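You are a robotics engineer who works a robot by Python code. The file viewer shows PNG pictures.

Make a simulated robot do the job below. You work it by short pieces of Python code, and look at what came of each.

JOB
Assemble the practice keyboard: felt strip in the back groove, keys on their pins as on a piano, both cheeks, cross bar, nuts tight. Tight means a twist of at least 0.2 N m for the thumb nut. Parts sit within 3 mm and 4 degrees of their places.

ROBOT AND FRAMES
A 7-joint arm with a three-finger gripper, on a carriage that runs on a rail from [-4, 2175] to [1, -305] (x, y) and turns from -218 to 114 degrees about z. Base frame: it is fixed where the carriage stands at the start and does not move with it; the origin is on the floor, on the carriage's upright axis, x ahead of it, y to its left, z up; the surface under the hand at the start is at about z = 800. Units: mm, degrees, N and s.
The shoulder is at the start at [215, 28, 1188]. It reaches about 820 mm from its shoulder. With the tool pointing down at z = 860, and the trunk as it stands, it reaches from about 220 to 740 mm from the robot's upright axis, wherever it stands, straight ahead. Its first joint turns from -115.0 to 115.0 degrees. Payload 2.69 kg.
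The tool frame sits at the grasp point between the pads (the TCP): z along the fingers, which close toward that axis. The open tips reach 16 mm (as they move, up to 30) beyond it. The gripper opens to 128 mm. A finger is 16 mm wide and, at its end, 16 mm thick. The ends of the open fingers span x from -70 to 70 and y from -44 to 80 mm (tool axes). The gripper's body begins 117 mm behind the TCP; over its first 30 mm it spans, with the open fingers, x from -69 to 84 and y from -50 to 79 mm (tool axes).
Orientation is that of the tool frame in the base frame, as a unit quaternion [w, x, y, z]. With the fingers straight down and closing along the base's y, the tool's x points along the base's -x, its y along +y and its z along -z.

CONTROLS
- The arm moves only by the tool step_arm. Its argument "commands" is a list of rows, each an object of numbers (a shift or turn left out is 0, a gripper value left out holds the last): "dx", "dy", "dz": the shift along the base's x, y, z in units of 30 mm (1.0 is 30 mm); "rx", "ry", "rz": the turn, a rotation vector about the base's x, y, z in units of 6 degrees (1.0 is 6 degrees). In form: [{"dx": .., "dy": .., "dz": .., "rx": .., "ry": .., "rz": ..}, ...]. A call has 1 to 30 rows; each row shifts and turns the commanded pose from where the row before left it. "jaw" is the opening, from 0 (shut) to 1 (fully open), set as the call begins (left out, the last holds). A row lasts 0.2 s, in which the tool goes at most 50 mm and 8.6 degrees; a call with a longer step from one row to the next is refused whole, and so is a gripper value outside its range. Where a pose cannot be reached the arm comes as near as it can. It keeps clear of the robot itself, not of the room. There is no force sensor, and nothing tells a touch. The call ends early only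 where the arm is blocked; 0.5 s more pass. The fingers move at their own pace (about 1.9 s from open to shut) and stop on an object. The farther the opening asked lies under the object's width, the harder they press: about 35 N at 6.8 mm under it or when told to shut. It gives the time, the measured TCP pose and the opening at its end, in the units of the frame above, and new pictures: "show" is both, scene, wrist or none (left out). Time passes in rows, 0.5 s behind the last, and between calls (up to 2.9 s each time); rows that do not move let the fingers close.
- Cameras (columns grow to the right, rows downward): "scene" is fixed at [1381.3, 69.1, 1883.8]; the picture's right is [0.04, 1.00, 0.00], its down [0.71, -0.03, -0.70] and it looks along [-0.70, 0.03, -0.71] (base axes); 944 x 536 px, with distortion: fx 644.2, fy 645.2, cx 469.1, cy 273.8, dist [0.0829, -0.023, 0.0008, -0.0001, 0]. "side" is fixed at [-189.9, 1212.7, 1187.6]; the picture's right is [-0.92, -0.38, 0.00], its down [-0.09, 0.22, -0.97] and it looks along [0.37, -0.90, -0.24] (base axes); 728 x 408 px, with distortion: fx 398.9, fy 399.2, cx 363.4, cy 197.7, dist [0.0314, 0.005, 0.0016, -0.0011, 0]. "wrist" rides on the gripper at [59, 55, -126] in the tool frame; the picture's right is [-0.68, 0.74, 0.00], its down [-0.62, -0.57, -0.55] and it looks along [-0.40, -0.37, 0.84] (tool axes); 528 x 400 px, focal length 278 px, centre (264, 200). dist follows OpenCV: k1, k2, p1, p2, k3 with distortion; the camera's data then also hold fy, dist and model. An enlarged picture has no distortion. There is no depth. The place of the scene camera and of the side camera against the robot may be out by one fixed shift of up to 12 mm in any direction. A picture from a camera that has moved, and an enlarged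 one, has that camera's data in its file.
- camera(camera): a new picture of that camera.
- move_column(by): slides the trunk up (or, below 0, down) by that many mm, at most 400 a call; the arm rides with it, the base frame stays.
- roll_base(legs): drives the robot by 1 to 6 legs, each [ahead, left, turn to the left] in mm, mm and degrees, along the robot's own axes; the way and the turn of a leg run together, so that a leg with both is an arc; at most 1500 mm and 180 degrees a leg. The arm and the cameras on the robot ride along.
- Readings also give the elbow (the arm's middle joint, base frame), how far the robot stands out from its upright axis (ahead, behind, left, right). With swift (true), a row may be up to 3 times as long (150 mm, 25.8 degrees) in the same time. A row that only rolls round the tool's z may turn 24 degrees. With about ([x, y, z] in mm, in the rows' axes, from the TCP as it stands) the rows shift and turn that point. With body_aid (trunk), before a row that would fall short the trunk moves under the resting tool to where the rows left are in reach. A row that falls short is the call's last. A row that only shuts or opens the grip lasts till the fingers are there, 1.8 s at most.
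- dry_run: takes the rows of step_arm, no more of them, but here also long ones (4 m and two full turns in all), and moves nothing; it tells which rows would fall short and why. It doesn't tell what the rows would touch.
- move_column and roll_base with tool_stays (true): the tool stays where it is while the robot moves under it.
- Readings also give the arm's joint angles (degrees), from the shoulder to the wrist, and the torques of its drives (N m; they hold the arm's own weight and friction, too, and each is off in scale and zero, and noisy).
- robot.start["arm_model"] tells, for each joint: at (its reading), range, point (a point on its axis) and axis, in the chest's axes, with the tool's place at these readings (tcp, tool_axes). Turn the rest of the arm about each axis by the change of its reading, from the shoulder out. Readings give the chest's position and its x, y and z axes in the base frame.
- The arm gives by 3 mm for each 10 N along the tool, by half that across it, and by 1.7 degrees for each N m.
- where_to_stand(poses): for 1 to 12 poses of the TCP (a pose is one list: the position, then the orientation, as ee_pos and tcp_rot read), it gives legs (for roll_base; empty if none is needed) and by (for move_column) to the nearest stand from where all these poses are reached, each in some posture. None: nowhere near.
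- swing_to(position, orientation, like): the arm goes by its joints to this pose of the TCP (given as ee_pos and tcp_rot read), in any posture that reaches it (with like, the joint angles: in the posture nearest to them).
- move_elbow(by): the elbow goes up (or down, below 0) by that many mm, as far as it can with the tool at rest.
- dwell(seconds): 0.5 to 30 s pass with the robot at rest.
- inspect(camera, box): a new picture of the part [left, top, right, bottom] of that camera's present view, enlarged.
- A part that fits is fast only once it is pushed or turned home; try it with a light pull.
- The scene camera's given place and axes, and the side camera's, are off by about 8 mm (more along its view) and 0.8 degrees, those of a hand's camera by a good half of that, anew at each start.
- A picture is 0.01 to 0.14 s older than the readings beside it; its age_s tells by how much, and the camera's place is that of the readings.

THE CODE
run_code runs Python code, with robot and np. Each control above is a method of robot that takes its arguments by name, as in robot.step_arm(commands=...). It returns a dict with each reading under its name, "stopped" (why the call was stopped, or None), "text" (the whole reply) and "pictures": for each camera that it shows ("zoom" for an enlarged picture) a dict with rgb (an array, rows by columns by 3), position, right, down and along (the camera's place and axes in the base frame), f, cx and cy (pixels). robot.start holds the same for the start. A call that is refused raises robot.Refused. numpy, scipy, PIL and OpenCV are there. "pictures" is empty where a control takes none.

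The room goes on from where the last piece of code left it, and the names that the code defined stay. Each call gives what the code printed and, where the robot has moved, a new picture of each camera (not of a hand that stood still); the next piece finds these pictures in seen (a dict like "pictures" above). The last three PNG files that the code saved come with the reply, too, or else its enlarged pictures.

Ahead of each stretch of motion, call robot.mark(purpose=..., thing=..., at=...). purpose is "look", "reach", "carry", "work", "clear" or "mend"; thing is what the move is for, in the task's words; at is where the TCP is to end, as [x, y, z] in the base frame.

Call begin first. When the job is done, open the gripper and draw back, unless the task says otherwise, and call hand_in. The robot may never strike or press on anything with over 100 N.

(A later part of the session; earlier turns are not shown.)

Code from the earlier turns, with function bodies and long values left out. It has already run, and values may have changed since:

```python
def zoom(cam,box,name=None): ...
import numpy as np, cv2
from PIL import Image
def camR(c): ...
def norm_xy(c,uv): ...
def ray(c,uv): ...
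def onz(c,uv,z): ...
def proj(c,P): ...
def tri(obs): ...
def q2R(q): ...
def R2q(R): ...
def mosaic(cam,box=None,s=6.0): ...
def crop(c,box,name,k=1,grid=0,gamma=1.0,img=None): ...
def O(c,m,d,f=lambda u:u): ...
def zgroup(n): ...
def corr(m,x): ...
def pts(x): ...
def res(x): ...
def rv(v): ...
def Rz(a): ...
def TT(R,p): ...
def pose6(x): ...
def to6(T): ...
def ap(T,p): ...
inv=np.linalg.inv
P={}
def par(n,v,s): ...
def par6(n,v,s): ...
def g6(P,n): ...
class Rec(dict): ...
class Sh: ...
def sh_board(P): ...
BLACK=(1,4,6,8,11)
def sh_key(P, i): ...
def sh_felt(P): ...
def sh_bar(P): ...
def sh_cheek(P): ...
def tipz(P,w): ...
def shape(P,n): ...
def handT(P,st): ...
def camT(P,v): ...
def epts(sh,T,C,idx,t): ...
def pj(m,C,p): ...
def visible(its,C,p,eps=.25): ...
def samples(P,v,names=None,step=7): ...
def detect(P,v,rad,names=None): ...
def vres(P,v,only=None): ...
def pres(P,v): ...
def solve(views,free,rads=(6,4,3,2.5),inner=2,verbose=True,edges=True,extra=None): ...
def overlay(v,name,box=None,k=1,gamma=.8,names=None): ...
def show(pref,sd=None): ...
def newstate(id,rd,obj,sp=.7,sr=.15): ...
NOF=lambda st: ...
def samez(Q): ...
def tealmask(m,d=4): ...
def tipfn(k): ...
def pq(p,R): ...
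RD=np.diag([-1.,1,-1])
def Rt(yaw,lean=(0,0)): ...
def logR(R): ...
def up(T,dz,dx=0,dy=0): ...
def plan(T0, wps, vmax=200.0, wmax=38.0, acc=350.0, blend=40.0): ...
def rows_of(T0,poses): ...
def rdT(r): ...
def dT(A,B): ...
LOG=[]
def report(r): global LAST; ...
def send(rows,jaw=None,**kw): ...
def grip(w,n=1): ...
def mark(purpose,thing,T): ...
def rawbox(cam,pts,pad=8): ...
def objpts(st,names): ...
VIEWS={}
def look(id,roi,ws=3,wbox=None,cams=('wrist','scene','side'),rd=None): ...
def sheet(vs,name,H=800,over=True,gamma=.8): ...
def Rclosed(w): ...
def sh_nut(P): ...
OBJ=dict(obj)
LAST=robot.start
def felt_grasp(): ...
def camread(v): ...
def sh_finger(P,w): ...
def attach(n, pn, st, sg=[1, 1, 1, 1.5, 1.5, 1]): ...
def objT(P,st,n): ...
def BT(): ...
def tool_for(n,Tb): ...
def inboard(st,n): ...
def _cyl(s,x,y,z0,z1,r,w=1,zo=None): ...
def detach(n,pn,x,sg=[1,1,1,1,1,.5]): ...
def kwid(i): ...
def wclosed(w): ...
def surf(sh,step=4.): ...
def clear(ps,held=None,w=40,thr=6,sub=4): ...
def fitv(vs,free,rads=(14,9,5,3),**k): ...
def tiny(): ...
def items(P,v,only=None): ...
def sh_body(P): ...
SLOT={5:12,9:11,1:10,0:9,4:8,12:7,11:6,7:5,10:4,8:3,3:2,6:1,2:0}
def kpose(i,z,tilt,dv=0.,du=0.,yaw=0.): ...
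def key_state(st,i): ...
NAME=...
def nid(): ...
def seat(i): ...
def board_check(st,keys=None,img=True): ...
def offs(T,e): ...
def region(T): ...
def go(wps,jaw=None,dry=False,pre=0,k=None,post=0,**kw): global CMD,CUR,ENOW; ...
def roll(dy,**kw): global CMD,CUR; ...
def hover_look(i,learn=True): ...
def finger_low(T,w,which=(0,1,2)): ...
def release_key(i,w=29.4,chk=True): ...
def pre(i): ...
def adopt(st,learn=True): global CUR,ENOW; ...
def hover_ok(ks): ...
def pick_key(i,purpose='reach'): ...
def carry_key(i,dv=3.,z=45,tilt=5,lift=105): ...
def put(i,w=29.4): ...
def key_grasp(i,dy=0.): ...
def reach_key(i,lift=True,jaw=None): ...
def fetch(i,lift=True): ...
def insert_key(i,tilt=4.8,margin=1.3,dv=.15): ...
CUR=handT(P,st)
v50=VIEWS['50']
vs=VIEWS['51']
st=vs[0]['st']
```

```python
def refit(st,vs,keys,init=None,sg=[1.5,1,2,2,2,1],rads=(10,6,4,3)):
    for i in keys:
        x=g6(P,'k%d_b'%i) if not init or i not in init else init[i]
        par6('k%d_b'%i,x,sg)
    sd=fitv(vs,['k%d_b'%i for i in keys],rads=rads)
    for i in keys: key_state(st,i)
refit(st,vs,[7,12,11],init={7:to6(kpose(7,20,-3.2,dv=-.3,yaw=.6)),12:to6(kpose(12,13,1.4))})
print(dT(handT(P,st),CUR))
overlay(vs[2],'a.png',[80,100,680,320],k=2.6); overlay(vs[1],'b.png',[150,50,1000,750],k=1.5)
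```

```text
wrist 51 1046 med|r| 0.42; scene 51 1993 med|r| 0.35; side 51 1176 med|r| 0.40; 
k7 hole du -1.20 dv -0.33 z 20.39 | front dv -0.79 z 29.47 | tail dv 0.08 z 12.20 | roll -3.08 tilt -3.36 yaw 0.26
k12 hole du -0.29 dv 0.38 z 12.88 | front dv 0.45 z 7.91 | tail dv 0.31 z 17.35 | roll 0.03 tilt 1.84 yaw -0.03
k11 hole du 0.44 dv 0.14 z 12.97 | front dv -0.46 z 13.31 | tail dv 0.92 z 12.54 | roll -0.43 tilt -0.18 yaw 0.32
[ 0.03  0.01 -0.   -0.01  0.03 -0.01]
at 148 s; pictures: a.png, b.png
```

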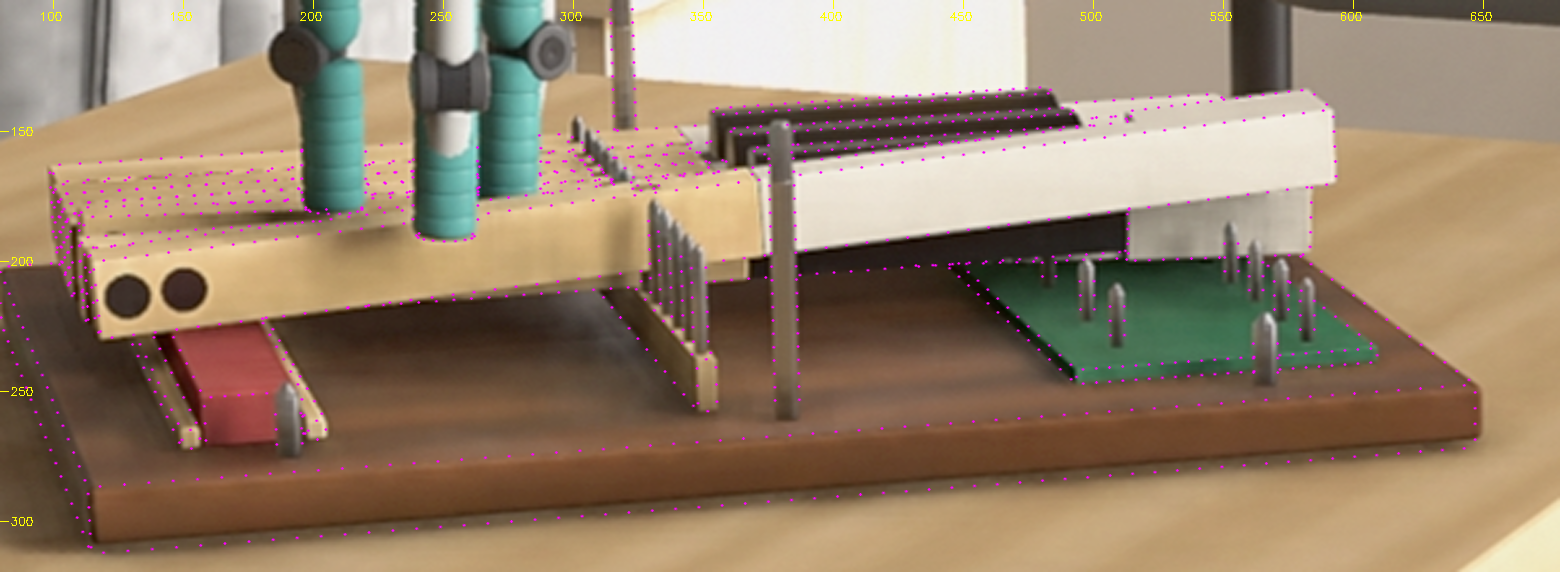

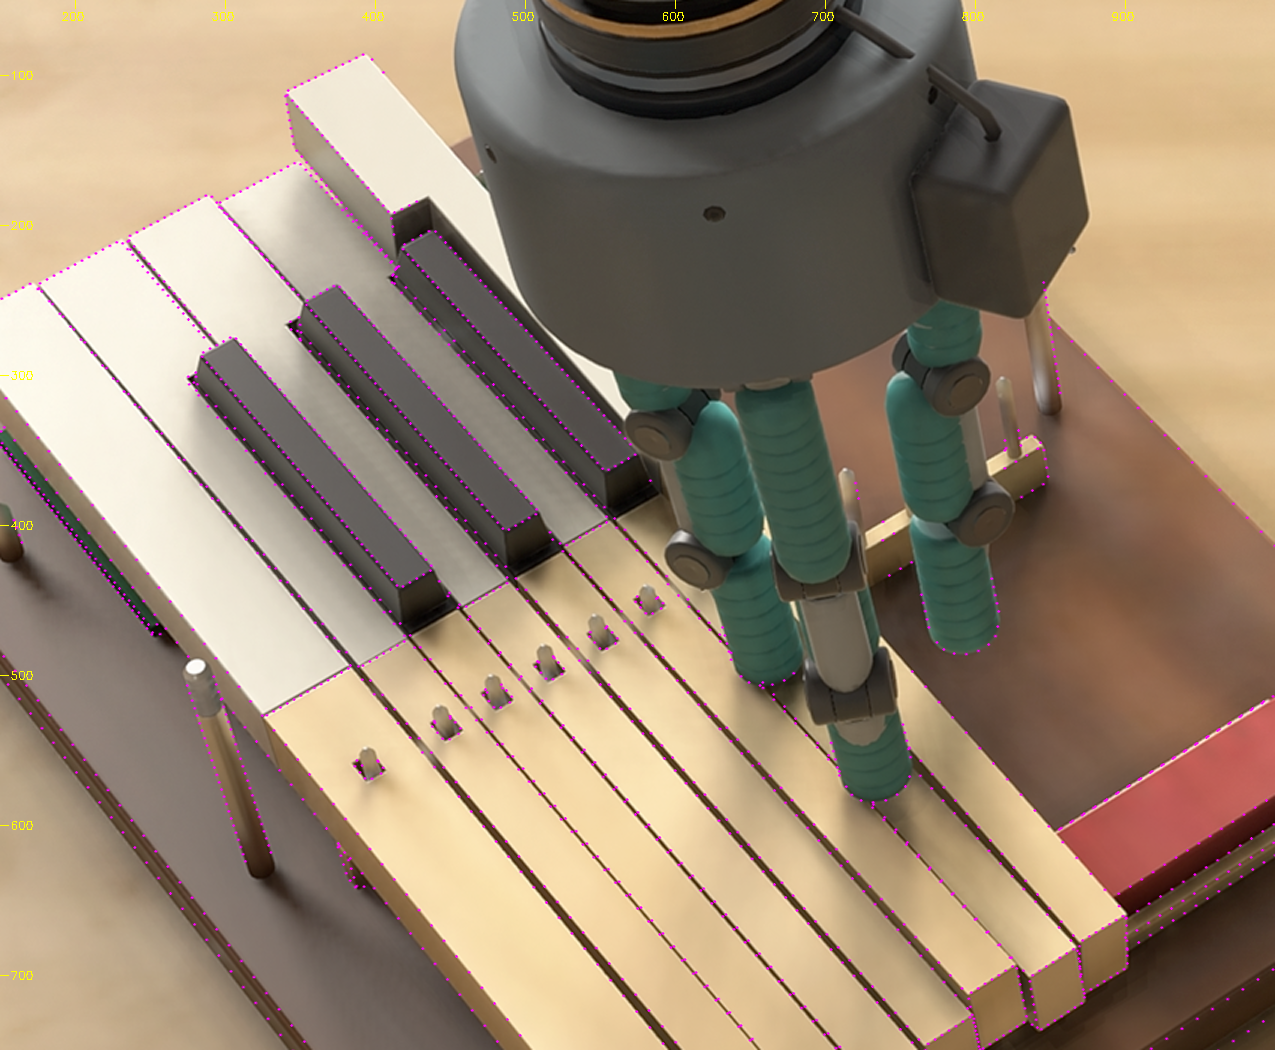

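```python
Kb=pose6(g6(P,'k7_b')); face=ap(Kb,[-160,P['kw7']/2-P['hw'],13]); print('face point',face)
wN=45.; R_=wN/2+8
def nudge_pose(gap): return BT()@TT(RD,[face[0]-R_*.866,face[1]-8-gap+R_/2,36.5+tipz(P,wN)])
Tn=nudge_pose(3.5)
wps=[(up(CUR,32),100,20),(up(Tn,30),160,20),(Tn,50)]
print(clear(plan(CUR,wps),w=wN,thr=6))
mark('mend',NAME[7],nudge_pose(-1.8)); go(wps,jaw=wN)
st,vs=look(nid(),['F','board','k7'],wbox=[0,0,528,400])
refit(st,vs,[7,12],rads=(12,8,4,3)); adopt(st); print(dT(nudge_pose(0),CUR), inv(BT())[:3,:3]@dT(nudge_pose(0),CUR)[:3])
overlay(vs[0],'a.png',k=.7)
```

```text
face point [-143.09    0.43   43.6 ]
{'F-k7': '3.1@100%', 'F-k11': '2.2@1%', 'F-k12': '1.5@1%'}
14 rows t 151.0 pos [382.8, -271.7, 881.8] rd-est [ 1.13 -0.28 -1.38  0.33  0.11  0.03] w 45.6 q [54.1, 5.1, 61.3, 77.7, -12.4, 48.0, -109.4] tq [-0.66, -0.19, -16.07, -3.69, -0.04, -0.13, -0.05] 
wrist 52 1238 med|r| 0.36; scene 52 2335 med|r| 0.37; side 52 1250 med|r| 0.41; 
k7 hole du -1.09 dv -0.56 z 19.13 | front dv -0.86 z 26.52 | tail dv -0.29 z 12.46 | roll -3.37 tilt -2.74 yaw 0.19
k12 hole du -0.06 dv 0.31 z 13.08 | front dv 0.70 z 4.73 | tail dv -0.05 z 20.61 | roll -0.01 tilt 3.09 yaw -0.15
true-aim [ 2.06  0.07 -0.74  0.15 -0.1  -0.01] true-cmd [ 5.06  6.22  2.52  0.15 -0.29 -0.05]
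[-4.2   2.7   0.74 -0.15  0.1   0.01] [-1.67  4.71  0.74]
at 151 s; pictures: scene, wrist, side, a.png
```

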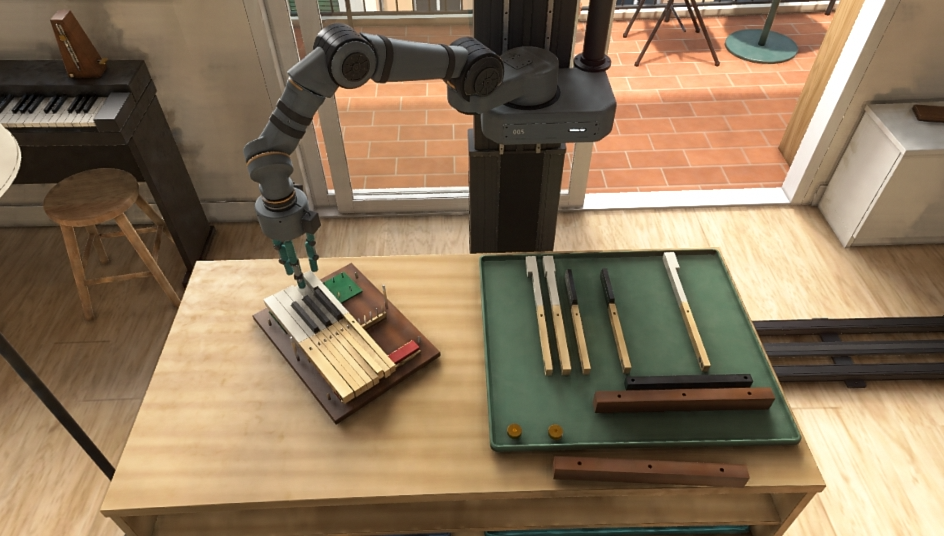

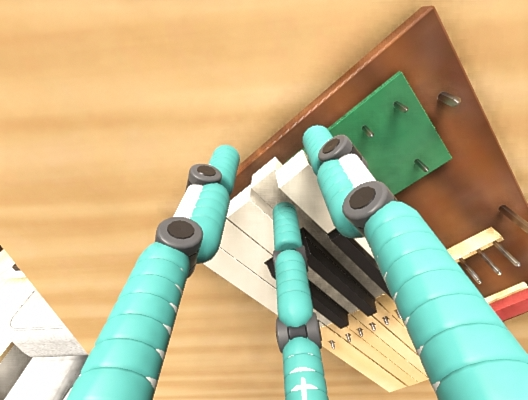

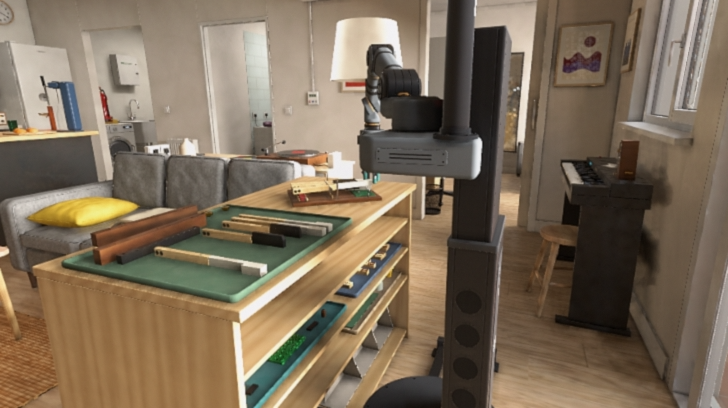

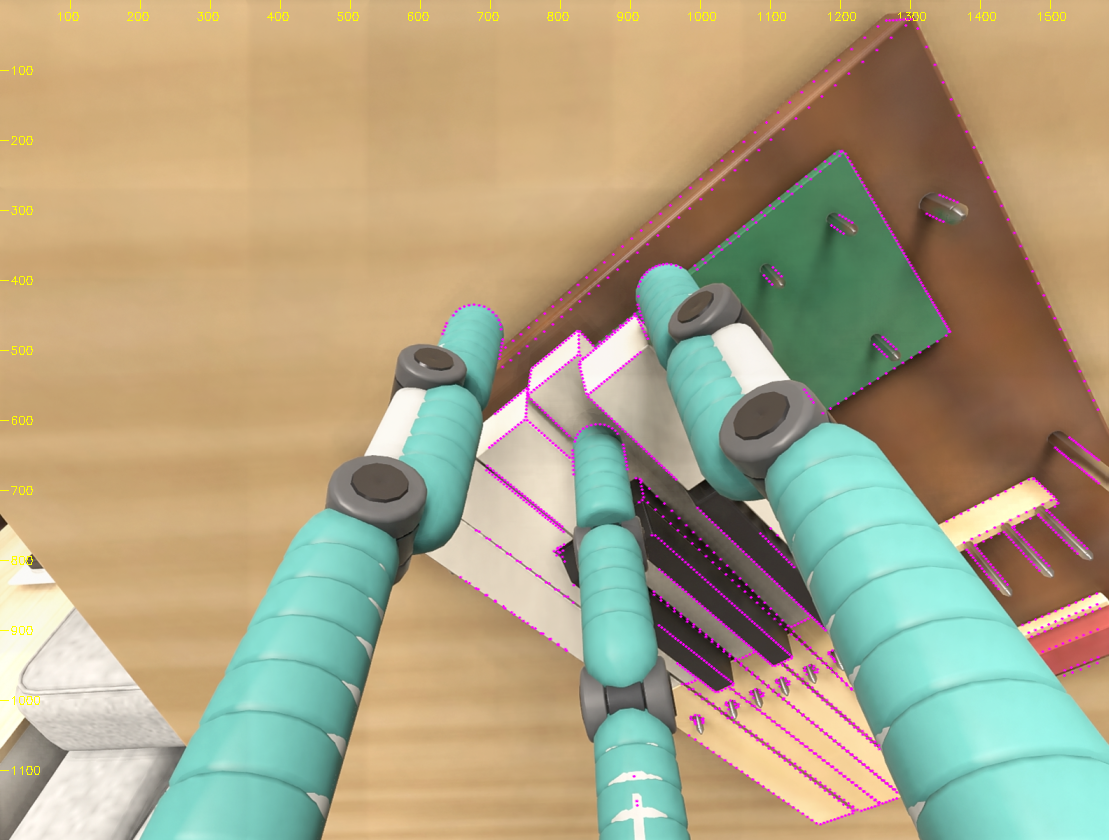

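```python
Kb=pose6(g6(P,'k7_b')); face=ap(Kb,[-160,P['kw7']/2-P['hw'],17]); print(face)
go([(nudge_pose(-2.0),7)],k=.8)
st,vs=look(nid(),['F','board','k7'],wbox=[0,0,528,400])
crop(vs[2]['m'],[80,100,720,320],'a.png',k=2.4,grid=50); crop(vs[0]['m'],[600,300,1400,1200],'b.png',k=1)
```

```text
[-143.05    0.67   44.67]
6 rows t 152.6 pos [376.0, -266.9, 882.6] rd-est [-2.18 -0.04 -0.58  0.4  -0.11  0.03] w 45.6 q [54.1, 5.6, 59.8, 81.2, -11.7, 45.6, -109.3] tq [-0.76, -0.2, -16.34, -3.98, 0.01, -0.07, -0.09]
at 153 s; pictures: scene, wrist, side, a.png, b.png
```

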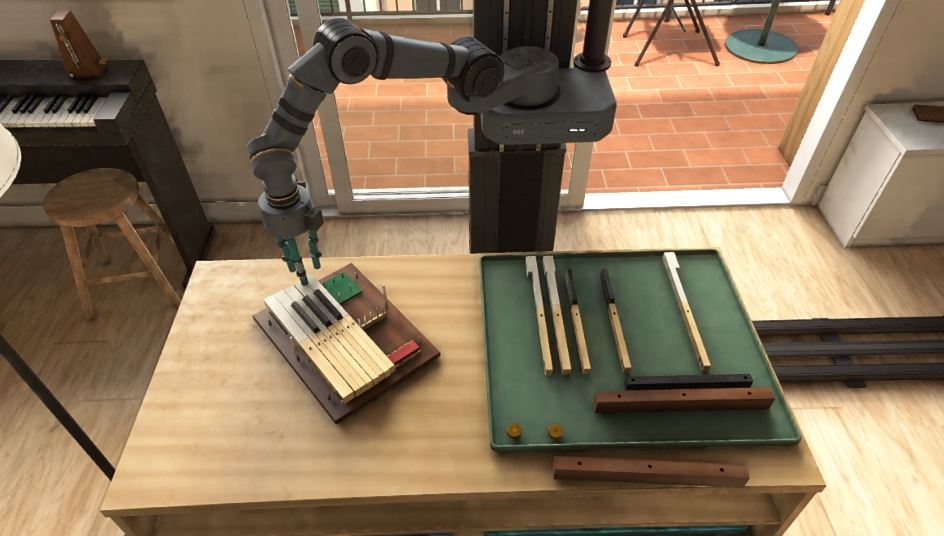

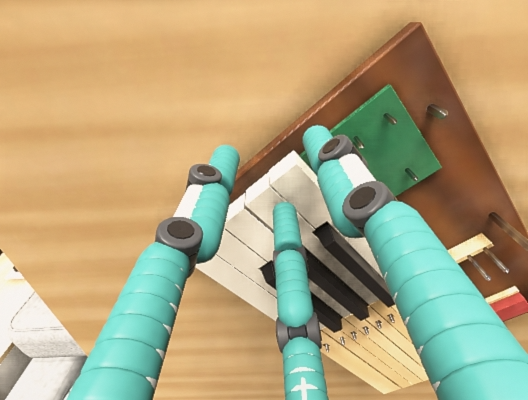

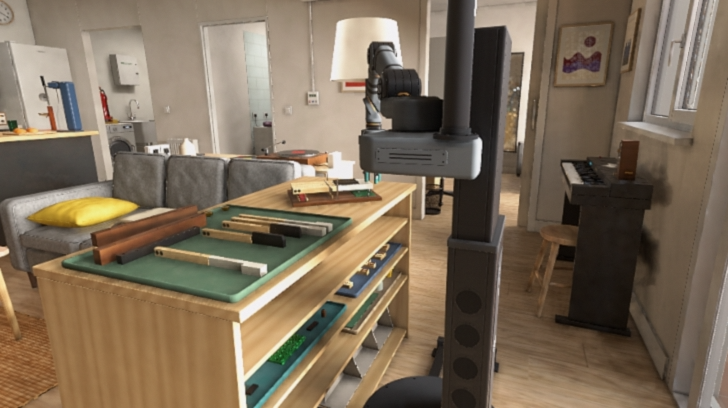

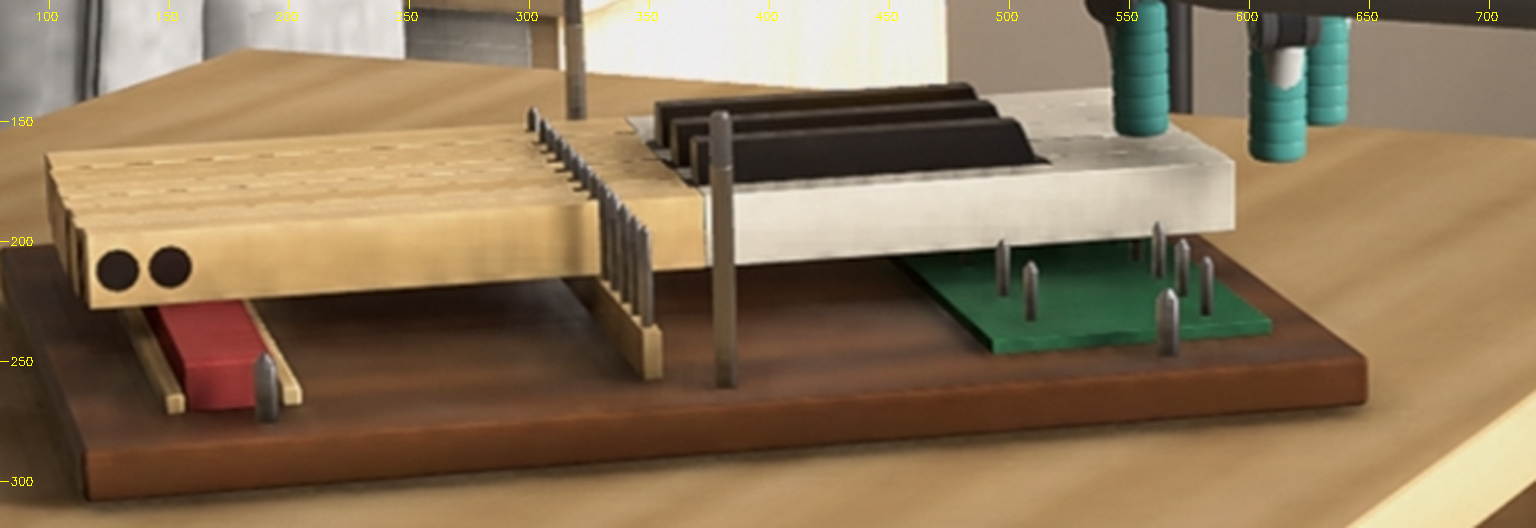

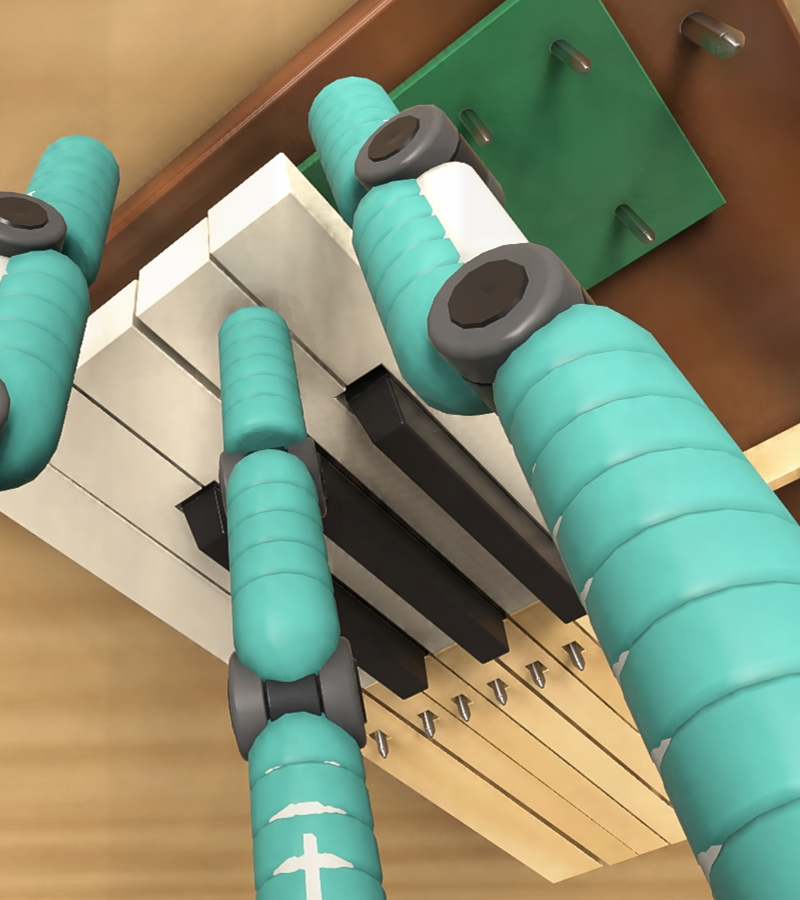

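```python
refit(st,vs,[7,12,11,8,0,1,9,5],init={7:to6(kpose(7,13,0)),12:to6(kpose(12,13,0))},sg=[1,.6,.7,1,.5,.3],rads=(8,4,3)); adopt(st)
def quality(vs,n):
    out=[]
    for v in vs:
        S=samples(P,v,[n]); r=vres(P,v,[n]) if n in v['det'] else {}
        out.append('%s %d/%d'%(v['cam'],(np.abs(r[n])<1.0).sum() if r else 0,len(S[n]['t']) if n in S else 0))
    g=sum(int(o.split()[1].split('/')[0]) for o in out)/max(1,sum(int(o.split('/')[1]) for o in out)); print('quality',n,out,'%.2f'%g); return g
def key_grasp(i,dy=0.):
    ov,gu=(11.2,56.) if i in BLACK else (11.5,43.)
    K=pose6(g6(P,OBJ['k%d'%i][1])); w=kwid(i); R=Rclosed(w); off=R-8-w/2
    return K@TT(RD,[gu,-off+dy,P['kH']-ov+tipz(P,2*(R-8))])
def pick_key(i,purpose='reach'):
    n='k%d'%i; G=key_grasp(i); mark(purpose,NAME[i],G)
    go([(up(G,13),40,3),(G,40)]); grip(0,2)
    st,vs=look(nid(),['F',n],cams=('wrist','scene'),wbox=[0,0,528,267])
    par6(n+'_1',g6(P,n+'_0'),[2,2,.5,2,.3,2]); st['obj'][n]=('world',n+'_1')
    sd=fitv(vs,[n+'_1']); adopt(st); attach(n,n+'_h',st); h0=g6(P,n+'_h'); print('key moved',g6(P,n+'_1')-g6(P,n+'_0'),'in hand',h0)
    assert abs(LAST['grip_width']-wclosed(kwid(i)))<2 and -39.5<h0[2]<-34.5
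    mark('carry',NAME[i],tool_for(n,kpose(i,23,5))); go([(up(CUR,16),50)],acc=150)
    st,vs=look(nid(),['F',n],wbox=[0,0,528,267]); sd=fitv(vs,[n+'_h']); adopt(st); d=g6(P,n+'_h')-h0; print('slip',d); g=quality(vs,n)
    assert abs(d[4])<.8 and abs(d[2])<1.2 and g>.55,'slip'
    return st,vs
def hover_look(i,learn=True):
    global QUAL
    n='k%d'%i
    st,vs=look(nid(),['F','board',n],wbox=[0,0,528,267])
    sd=fitv(vs,[n+'_h']); adopt(st,learn); print('in hand',g6(P,n+'_h')); ks=key_state(st,i); QUAL=quality(vs,n)
    a=overlay(vs[0],None,k=.6); b=overlay(vs[2],None,k=a.shape[1]/vs[2]['m']['rgb'].shape[1]); w=min(a.shape[1],b.shape[1]); Image.fromarray(np.vstack([a[:,:w],b[:,:w]])).save('a.png')
    return st,vs,ks
def fetch(i,lift=32):
    G=key_grasp(i); wps=[(up(CUR,lift),120,25),(up(G,max(53,CUR[2,3]+lift-G[2,3]-15)),200,30),(up(G,18),80)]
    c=clear(plan(CUR,wps),w=max(pre(i),LAST['grip_width']),thr=8); print('clear',c); assert all(float(v.split('@')[0])>0.5 for v in c.values())
    mark('reach',NAME[i],G); go(wps,jaw=pre(i) if abs(LAST['grip_width']-pre(i))>3.2 else None)
    st,vs=look(nid(),['F'],cams=('wrist',),wbox=[0,0,528,267]); fitv(vs,[]); adopt(st); d=dT(key_grasp(i),CUR); assert np.abs(d[:2]).max()<6 and abs(d[5])<1
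    st,vs=pick_key(i)
    return carry_key(i,z=47,lift=89)
def hover_ok(ks): assert QUAL>.5 and 42.5<ks[2]<51 and -.5<ks[1]<6 and abs(ks[0])<4.5 and abs(ks[7])<1.5 and abs(ks[3]-ks[1])<2, 'hover off'
def put(i,w=29.4,tilt=4.8,margin=1.3,dv=.15):
    n='k%d'%i; d1,d2=(1.0,.8) if i in BLACK else (-.3,.3); h0=g6(P,n+'_h'); t3=LAST['joint torques'][2]
    nb=[j for j in SLOT if SLOT[j]==SLOT[i]+1][0]; tl=ap(pose6(g6(P,'k%d_b'%nb)),[140,0,0])[1]-P['pv%d'%SLOT[nb]]
    yw=float(np.clip(np.degrees((tl-.4-dv)/140),0,.2))
    mark('carry',NAME[i],tool_for(n,kpose(i,23,tilt)))
    go([(tool_for(n,kpose(i,43,5,dv=dv,du=d1,yaw=-.05)),18,2),(tool_for(n,kpose(i,37,5,dv=dv,du=d1,yaw=-.05)),14)])
    st,vs,ks=hover_look(i,learn=False); d=g6(P,n+'_h')-h0
    assert QUAL>.5 and abs(d[4])<.7 and abs(ks[1])<1.5 and abs(ks[0])<2.3 and abs(ks[3])<2 and LAST['joint torques'][2]-t3<1.6,'tip not in'
    return put2(i,w,tilt,margin,dv,d2,yw,h0,t3)
def put2(i,w,tilt,margin,dv,d2,yw,h0,t3):
    n='k%d'%i
    zf=19+33+margin-finger_low(tool_for(n,kpose(i,19,tilt)),LAST['grip_width']); print('zf',zf,'yaw',yw)
    go([(tool_for(n,kpose(i,zf,tilt,dv=dv,du=d2,yaw=yw)),22)],k=.7)
    st,vs,ks=hover_look(i,learn=False); d=g6(P,n+'_h')-h0
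    assert QUAL>.45 and ks[2]<27.5 and ks[4]<17 and abs(ks[1])<1.8 and abs(ks[3])<1.8 and abs(d[4])<1.2 and LAST['joint torques'][2]-t3<2.2,'not home'
    st,vs,ks=release_key(i,w); g=quality(vs,n)
    assert abs(ks[2]-13)<.8 and abs(ks[4]-13)<1 and abs(ks[6]-13)<1, 'not seated'
    return st,vs,ks
st,vs,ks=fetch(10,lift=62); hover_ok(ks)
```

```text
wrist 53 1276 med|r| 0.28; scene 53 2335 med|r| 0.27; side 53 1377 med|r| 0.43; 
k7 hole du -0.96 dv -0.23 z 13.02 | front dv -0.03 z 13.24 | tail dv -0.42 z 12.81 | roll 0.56 tilt -0.08 yaw -0.08
k12 hole du -0.07 dv 0.29 z 12.99 | front dv 0.70 z 13.15 | tail dv -0.08 z 12.84 | roll -0.16 tilt -0.06 yaw -0.15
k11 hole du 0.63 dv -0.21 z 12.97 | front dv -0.05 z 13.14 | tail dv -0.42 z 12.76 | roll -0.94 tilt -0.09 yaw -0.09
k8 hole du 0.91 dv 0.02 z 12.96 | front dv -0.28 z 13.24 | tail dv 0.40 z 12.60 | roll -0.68 tilt -0.15 yaw 0.16
k0 hole du 0.99 dv -0.19 z 13.04 | front dv -0.45 z 13.24 | tail dv 0.04 z 12.87 | roll -0.01 tilt -0.07 yaw 0.10
k1 hole du 0.48 dv -0.15 z 13.09 | front dv -0.23 z 13.26 | tail dv -0.05 z 12.87 | roll -0.39 tilt -0.09 yaw 0.04
k9 hole du 0.83 dv 0.23 z 13.12 | front dv -0.17 z 13.33 | tail dv 0.59 z 12.93 | roll 0.04 tilt -0.08 yaw 0.15
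k5 hole du -0.43 dv -0.33 z 13.10 | front dv 0.07 z 13.23 | tail dv -0.68 z 12.98 | roll -0.05 tilt -0.05 yaw -0.15
true-aim [-1.98  0.48  0.31  0.08 -0.18 -0.01] true-cmd [ 2.83  6.69  2.92  0.22 -0.46 -0.06]
clear {'F-k7': '5.6@0%', 'F-k12': '5.5@0%'}
30 rows t 158.9 pos [537.2, 551.1, 862.6] rd-est [-0.55  0.32 -1.71  0.23  0.23  0.06] w 35.1 q [-31.9, -1.5, 59.3, 89.6, -8.8, 36.2, 23.8] tq [-0.5, -0.28, -15.59, -3.19, 0.07, -0.12, -0.05] 
wrist 54 328 med|r| 0.35; 
true-aim [ 0.87  0.19 -1.15  0.01  0.38  0.  ] true-cmd [ 4.74  6.5   1.65  0.07 -0.    0.07]
3 rows t 159.9 pos [535.9, 550.7, 846.8] rd-est [-1.85 -0.08  0.49  0.11 -0.23 -0.06] w 35.1 q [-32.1, -1.4, 61.4, 90.0, -8.4, 32.8, 25.4] tq [-0.75, -0.39, -15.77, -3.14, -0.05, -0.17, -0.03] 
t 161.1 pos [535.8, 550.8, 846.7] rd-est [-1.95  0.02  0.39  0.23 -0.23 -0.06] w 21.5 q [-32.1, -1.4, 61.4, 90.1, -8.4, 32.7, 25.4] tq [-0.71, -0.37, -15.17, -3.19, -0.09, 0.0, -0.1] 
wrist 55 250 med|r| 0.41; scene 55 454 med|r| 0.17; 
true-aim [-1.21  0.12  0.95  0.07 -0.23 -0.13] true-cmd [ 3.27  6.57  2.94  0.14 -0.34 -0.06]
key moved [-0.19  0.07 -0.15  0.05  0.06 -0.08] in hand [-42.15   4.54 -38.33  -0.02   0.29   0.05]
4 rows t 162.3 pos [535.3, 550.8, 861.2] rd-est [-1.24 -0.1  -2.05  0.04 -0.    0.07] w 21.5 q [-32.1, -1.6, 59.0, 91.1, -8.9, 34.3, 25.1] tq [-0.24, -0.34, -15.52, -3.63, -0.18, 0.08, -0.13] 
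wrist 56 306 med|r| 0.33; scene 56 363 med|r| 0.11; side 56 671 med|r| 0.25; 
true-aim [-0.45  0.31 -1.09  0.07  0.06  0.03] true-cmd [ 3.1   6.83  1.67  0.19 -0.25  0.01]
slip [ 0.08 -0.1   0.04 -0.25 -0.13 -0.04]
quality k10 ['wrist 81/91', 'scene 170/171', 'side 249/251'] 0.97
clear {'k10-k7': '4.8@100%'}
27 rows t 168.2 pos [541.7, -116.3, 903.7] rd-est [-2.48 -1.52 -2.19  0.24  0.07  0.02] w 2.6 q [37.6, 1.8, 56.6, 82.8, -4.1, 46.9, -95.3] tq [-0.71, -0.34, -15.87, -4.05, 0.16, -0.04, -0.12] 
Traceback (most recent call last):
  File "code50", line 57, in <module>
    st,vs,ks=fetch(10,lift=62); hover_ok(ks)
             ~~~~~^^^^^^^^^^^^
  File "code50", line 37, in fetch
    return carry_key(i,z=47,lift=89)
  File "code41", line 8, in carry_key
    assert abs(LAST['grip_width']-w0)<1.5,'lost'
           ^^^^^^^^^^^^^^^^^^^^^^^^^^^^^^
AssertionError: lost
at 168 s; pictures: scene, wrist, side, 1164_zoom.png, 1165_zoom.png, 1166_zoom.png
```

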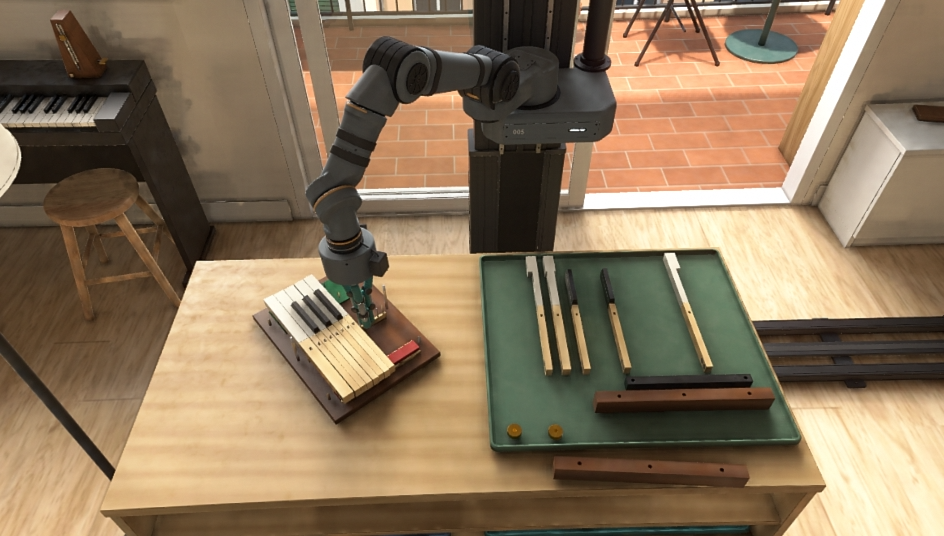

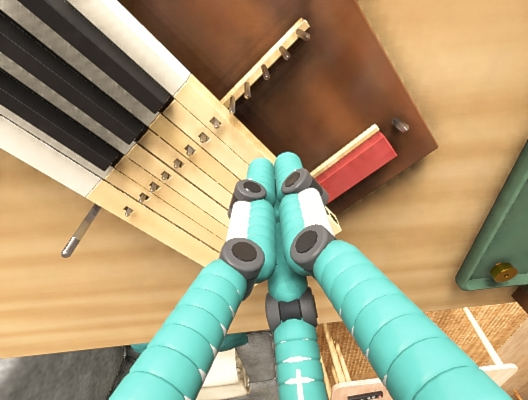

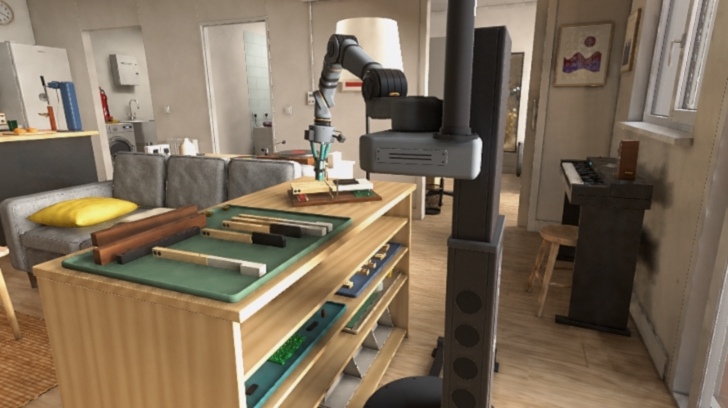

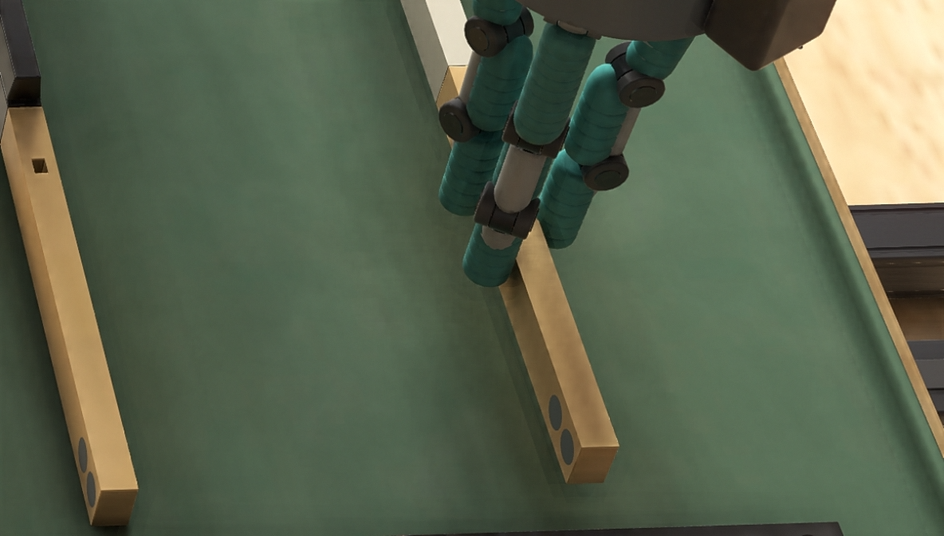

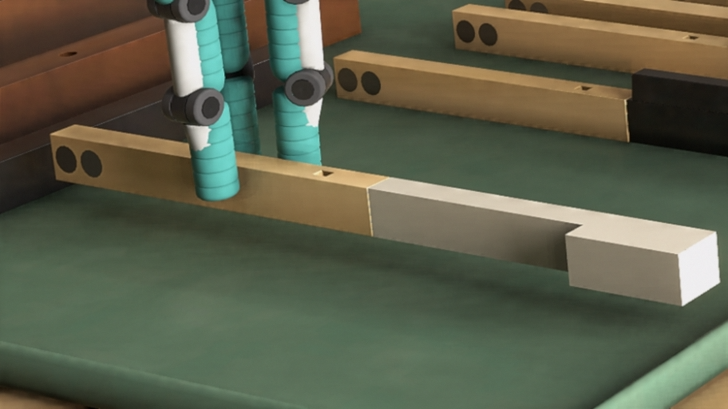

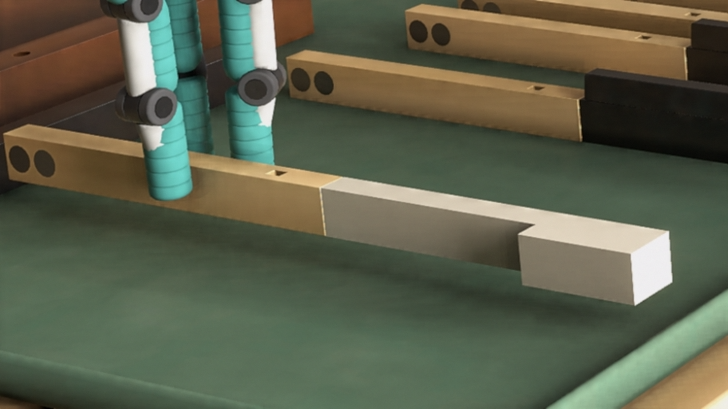

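```python
for l in LOG[-26:]:
    r=l[1]; print(r['time_s'],r['trunk travel left (down, up)'],r['grip_width'],r['elbow'],end=' | ')
print(); print(LAST['text'])
OBJ['k10']=('world','k10_0')
st,vs=look(nid(),['F','board'],wbox=[0,0,528,267]); fitv(vs,[]); adopt(st)
v1=dict(cam='scene',m=mosaic('scene',[600,240,757,385]),st=st); v2=dict(cam='side',m=mosaic('side',[130,225,290,295]),st=st)
crop(v1['m'],[0,0,9999,9999],'a.png',grid=100); overlay(v2,'b.png',k=1.3)
v56=VIEWS['56']
for k in range(3): par('W56_%d'%k,0,1.5)
sd=solve(v56,['W56_0','W56_1','W56_2'],rads=(4,3)); show(['W56','W56_0','W56_1','W56_2'],sd)
crop(v56[0]['m'],[600,300,1100,750],'c.png',k=2.2)
```

```text
105.4 [-825.0, 165.0] 32.8 [402.8, 508.5, 1270.0] | 106.3 [-825.0, 165.0] 32.8 [406.1, 511.7, 1253.2] | 107.2 [-825.0, 165.0] 21.8 [406.1, 511.7, 1253.2] | 108.2 [-825.0, 165.0] 21.8 [408.2, 511.8, 1267.7] | 114.5 [-825.0, 165.0] 21.8 [398.4, -27.3, 1296.7] | 116.0 [-825.0, 165.0] 21.8 [405.3, -30.5, 1280.8] | 116.8 [-825.0, 165.0] 35.2 [405.3, -30.5, 1280.8] | 122.3 [-825.0, 165.0] 35.2 [416.7, 481.8, 1292.0] | 123.1 [-825.0, 165.0] 35.2 [417.6, 484.0, 1278.3] | 124.1 [-825.0, 165.0] 21.8 [417.6, 484.0, 1278.3] | 130.2 [-825.0, 165.0] 21.8 [400.4, -17.3, 1311.0] | 132.0 [-825.0, 165.0] 21.8 [406.3, -22.1, 1295.7] | 132.8 [-825.0, 165.0] 35.3 [406.3, -22.1, 1295.7] | 137.2 [-825.0, 165.0] 35.3 [440.5, 389.2, 1346.6] | 138.5 [-825.0, 165.0] 35.3 [445.1, 395.4, 1333.6] | 139.4 [-825.0, 165.0] 21.4 [446.5, 395.9, 1332.8] | 144.7 [-825.0, 165.0] 21.4 [392.6, -19.4, 1325.2] | 146.9 [-825.0, 165.0] 21.4 [407.3, -17.2, 1306.7] | 147.7 [-825.0, 165.0] 35.1 [405.6, -21.1, 1301.3] | 151.0 [-825.0, 165.0] 45.6 [291.5, -119.5, 1314.3] | 152.6 [-825.0, 165.0] 45.6 [287.4, -118.4, 1324.1] | 158.9 [-825.0, 165.0] 35.1 [412.2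, 468.0, 1323.8] | 159.9 [-825.0, 165.0] 35.1 [414.7, 473.2, 1315.8] | 161.1 [-825.0, 165.0] 21.5 [414.7, 473.2, 1315.8] | 162.3 [-825.0, 165.0] 21.5 [411.8, 468.7, 1326.1] | 168.2 [-825.0, 165.0] 2.6 [383.1, -21.3, 1337.7] | 
time_s: 168.2
ee_pos: [541.7, -116.3, 903.7]
tcp_rot: [0.042, -0.322, 0.946, 0.019]
grip_width: 2.6
joint angles: [37.6, 1.8, 56.6, 82.8, -4.1, 46.9, -95.3]
joint torques: [-0.71, -0.34, -15.87, -4.05, 0.16, -0.04, -0.12]
elbow: [383.1, -21.3, 1337.7]
joints allow a turn about the tool's z of: [280.0, -80.0]
trunk travel left (down, up): [-825.0, 165.0]
robot x, y, heading: [0.7, 235.0, -0.1]
stands out: [603.0, 219.0, 2147.0, 753.0]
chest position: [0.2, 235.8, 1207.4]
chest axes: [[1.0, 0.0025, 0.0], [-0.0025, 1.0, 0.0], [0.0, 0.0, 1.0]]
wrist 57 1217 med|r| 0.35; scene 57 2192 med|r| 0.27; side 57 1380 med|r| 0.45; 
true-aim [-1.66 -1.05 -0.55  0.17 -0.03  0.02] true-cmd [ 1.52  5.55  1.96  0.35 -0.26 -0.07]
wrist 56 302 med|r| 0.31; scene 56 363 med|r| 0.12; side 56 672 med|r| 0.26; 
W56 -0.76 ; W56_0 -0.13 (0.13); W56_1 0.14 (0.32); W56_2 0.04 (0.13);
at 168 s; pictures: a.png, b.png, c.png
```

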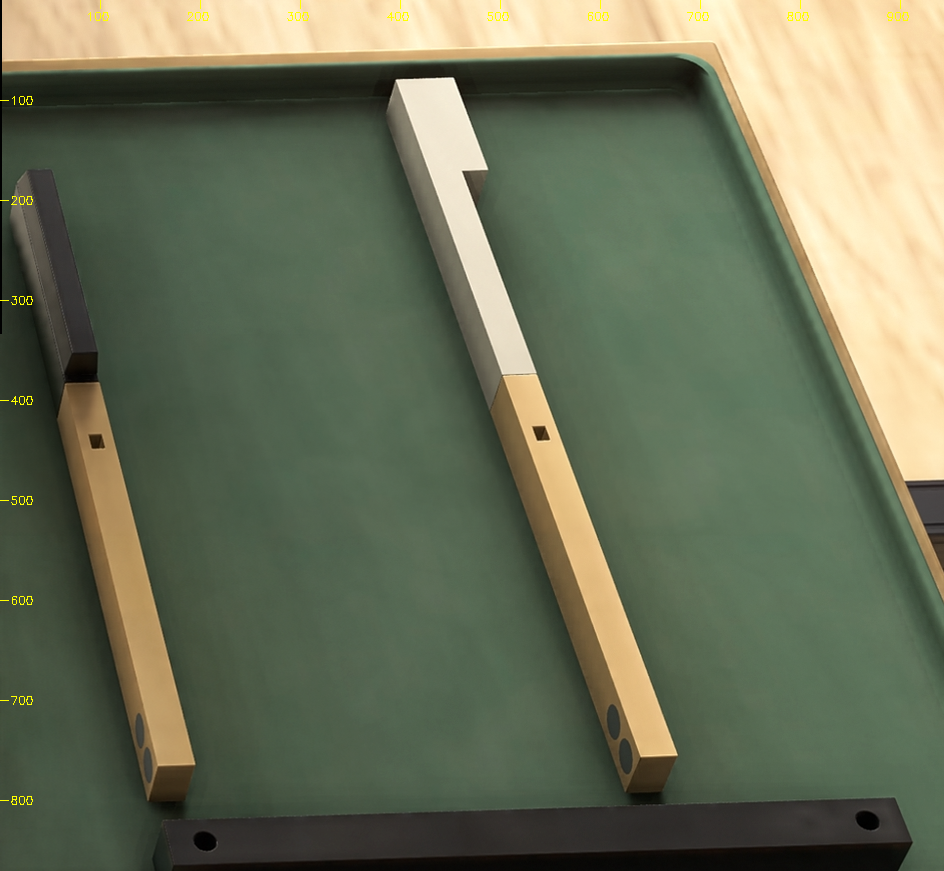

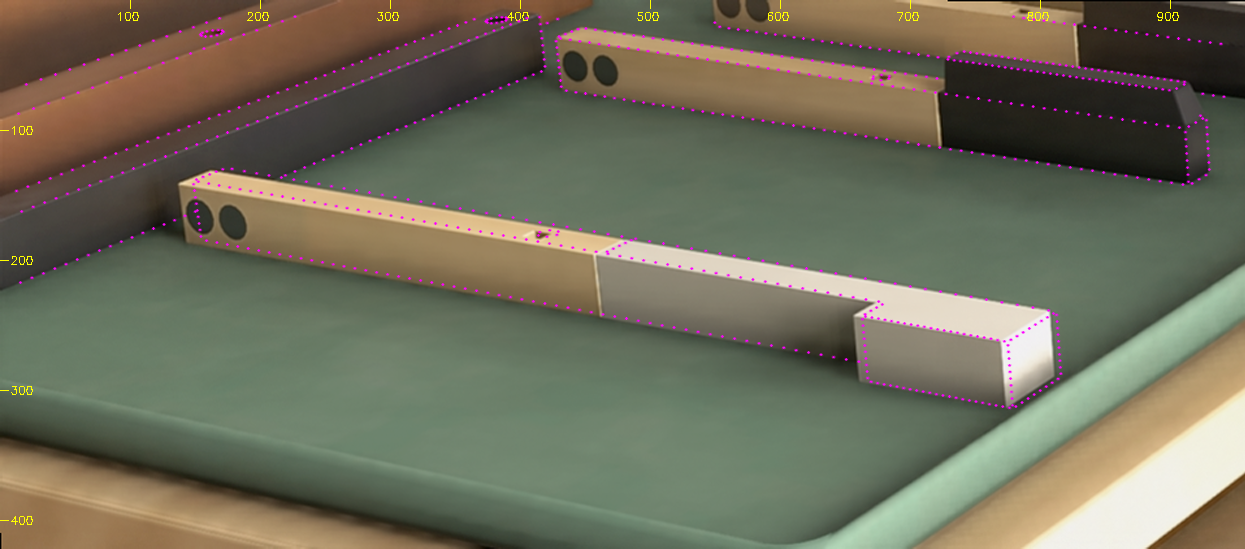

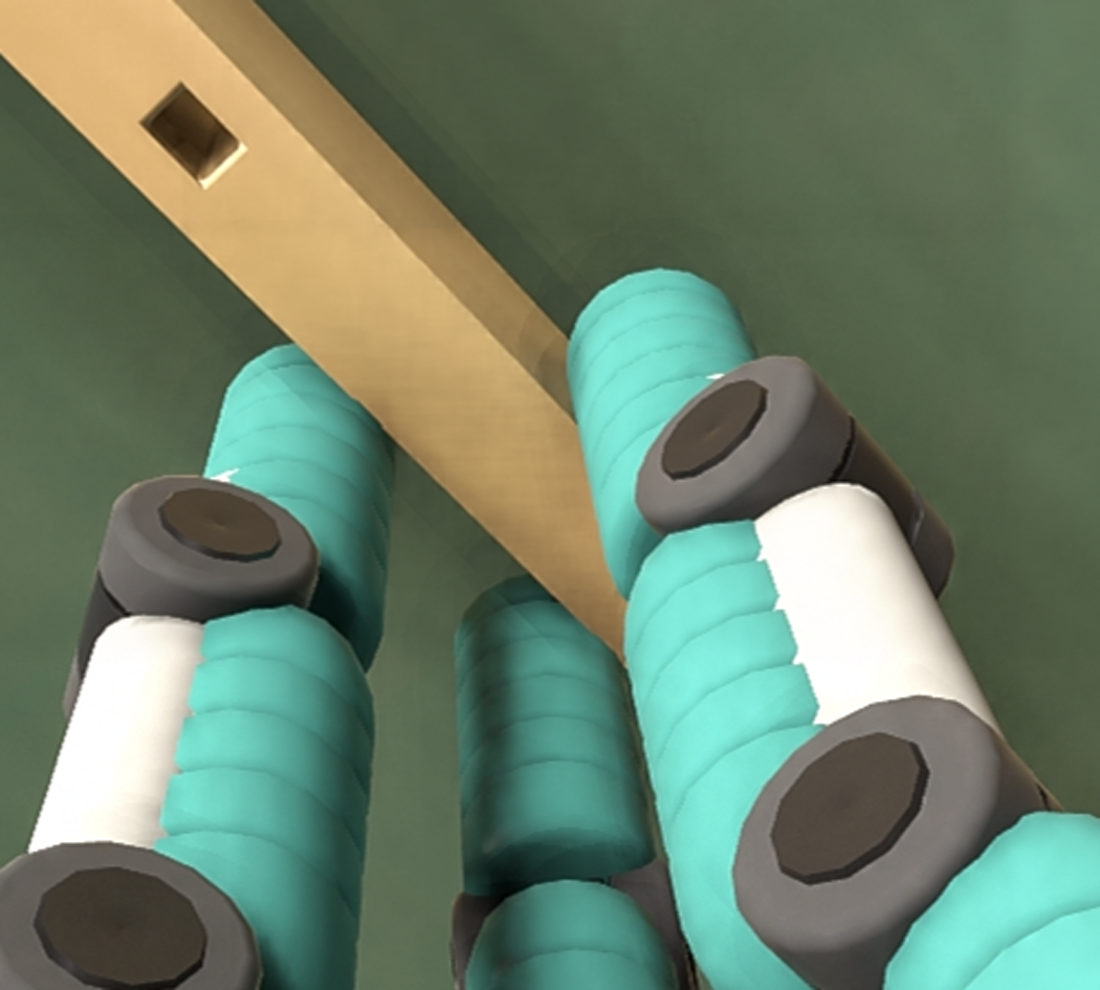

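```python
def relocate(i,v1,v2,hole,tail):
    Cc=camT(P,v1); cc=dict(v1['m']); cc['position']=Cc[:3,3]; cc['right'],cc['down'],cc['along']=Cc[:3,:3].T
    h,t_=onz(cc,[hole,tail],828.8); n='k%d'%i; print('old',g6(P,n+'_0'))
    par6(n+'_0',[h[0],h[1],808.9,0,0,np.degrees(np.arctan2(t_[1]-h[1],t_[0]-h[0]))],[3,3,.1,.1,.02,2]); v1['use']=v2['use']=[n]
    sd=solve([v1,v2],[n+'_0'],rads=(6,4,3)); show([n+'_0'],sd)
relocate(10,v1,v2,(541,433),(659,756))
def key_grasp(i,dy=0.):
    ov,gu=(12.2,54.) if i in BLACK else (13.,41.)
    K=pose6(g6(P,OBJ['k%d'%i][1])); w=kwid(i); R=Rclosed(w); off=R-8-w/2
    return K@TT(RD,[gu,-off+dy,P['kH']-ov+tipz(P,2*(R-8))])
def pick_key(i,purpose='reach'):
    n='k%d'%i; G=key_grasp(i); mark(purpose,NAME[i],G)
    go([(up(G,14.5),40,3),(G,40)]); grip(0,2)
    st,vs=look(nid(),['F',n],cams=('wrist','scene'),wbox=[0,0,528,267])
    par6(n+'_1',g6(P,n+'_0'),[2,2,.5,2,.3,2]); st['obj'][n]=('world',n+'_1')
    sd=fitv(vs,[n+'_1']); adopt(st); attach(n,n+'_h',st); h0=g6(P,n+'_h'); print('key moved',g6(P,n+'_1')-g6(P,n+'_0'),'in hand',h0)
    w0=LAST['grip_width']; assert abs(w0-wclosed(kwid(i)))<2 and -39<h0[2]<-33
    mark('carry',NAME[i],tool_for(n,kpose(i,25,5))); go([(up(CUR,48),45)],acc=80,pre=1,k=.5)
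    assert abs(LAST['grip_width']-w0)<1.5,'lost'
    st,vs=look(nid(),['F',n],wbox=[0,0,528,267]); sd=fitv(vs,[n+'_h']); adopt(st); d=g6(P,n+'_h')-h0; print('slip',d); g=quality(vs,n)
    assert abs(d[4])<.8 and abs(d[2])<1.2 and g>.55,'slip'
    return st,vs
def reach2(i,lift=32,purpose='reach'):
    G=key_grasp(i); wps=([(up(CUR,lift),120,25)] if lift else [])+[(up(G,max(55,CUR[2,3]+lift-G[2,3]-15)),200,30),(up(G,19.5),80)]
    c=clear(plan(CUR,wps),w=max(pre(i),LAST['grip_width']),thr=8); print('clear',c); assert all(float(v.split('@')[0])>0.5 for v in c.values())
    mark(purpose,NAME[i],G); go(wps,jaw=pre(i) if abs(LAST['grip_width']-pre(i))>3.2 else None)
    st,vs=look(nid(),['F'],cams=('wrist',),wbox=[0,0,528,267]); fitv(vs,[]); adopt(st); d=dT(key_grasp(i),CUR); assert np.abs(d[:2]).max()<6 and abs(d[5])<1
reach2(10,lift=0,purpose='mend')
st,vs=pick_key(10,'mend'); tiny()
```

```text
old [494.74 555.47 808.9   -0.     0.     0.06]
scene 57 244 med|r| 0.10; side 57 259 med|r| 0.25; 
k10_0 [497.14 557.69 808.9   -0.02   0.01   0.65] [0.08 0.06 0.05 0.1  0.02 0.02]
clear {'F-k10': '6.7@100%'}
22 rows t 172.9 pos [536.4, 552.8, 862.8] rd-est [-1.8  -0.63 -1.5  -0.1  -0.12 -0.08] w 34.9 q [-31.1, -3.2, 59.2, 89.8, -9.6, 36.0, 24.9] tq [-0.55, -0.3, -15.42, -3.01, 0.03, -0.09, -0.1] 
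wrist 58 330 med|r| 0.36; 
true-aim [-0.81 -0.61 -0.49 -0.29  0.07 -0.06] true-cmd [ 2.23  5.68  1.56 -0.11 -0.2  -0.04]
3 rows t 173.8 pos [536.8, 552.6, 845.6] rd-est [-1.4  -0.83  0.8   0.02 -0.12 -0.08] w 35.2 q [-31.1, -3.1, 62.3, 88.2, -9.1, 34.2, 25.3] tq [-0.64, -0.46, -15.62, -3.2, -0.1, -0.04, -0.07] 
t 175.0 pos [536.8, 552.5, 845.6] rd-est [-1.4  -0.93  0.8   0.02 -0.12 -0.08] w 21.7 q [-31.1, -3.1, 62.2, 88.3, -9.0, 34.1, 25.2] tq [-0.33, -0.61, -15.36, -3.1, -0.11, 0.01, -0.14] 
wrist 59 244 med|r| 0.43; scene 59 450 med|r| 0.17; 
true-aim [ 0.46 -0.19  1.04 -0.15 -0.07 -0.12] true-cmd [ 2.93  5.67  2.74 -0.18 -0.3  -0.15]
key moved [-0.37 -0.39 -0.1  -0.12  0.07 -0.07] in hand [-41.89   4.57 -36.97   0.04   0.14   0.05]
10 rows t 177.3 pos [538.2, 553.1, 894.1] rd-est [-0.46 -0.14  0.27  0.17 -0.16  0.04] w 21.7 q [-30.8, -3.5, 54.6, 90.9, -10.7, 40.0, 23.8] tq [-0.82, -0.39, -15.14, -3.93, -0.07, 0.11, -0.04] 
wrist 60 476 med|r| 0.35; scene 60 294 med|r| 0.10; side 60 854 med|r| 0.21; 
true-aim [ 0.11 -0.29  0.24 -0.02  0.01  0.02] true-cmd [ 2.98  5.49  2.71 -0.12 -0.27 -0.08]
slip [ 0.06 -0.08  0.13 -0.3  -0.11 -0.02]
quality k10 ['wrist 80/91', 'scene 172/179', 'side 248/251'] 0.96
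at 177 s; pictures: scene, wrist, side, a.png
```

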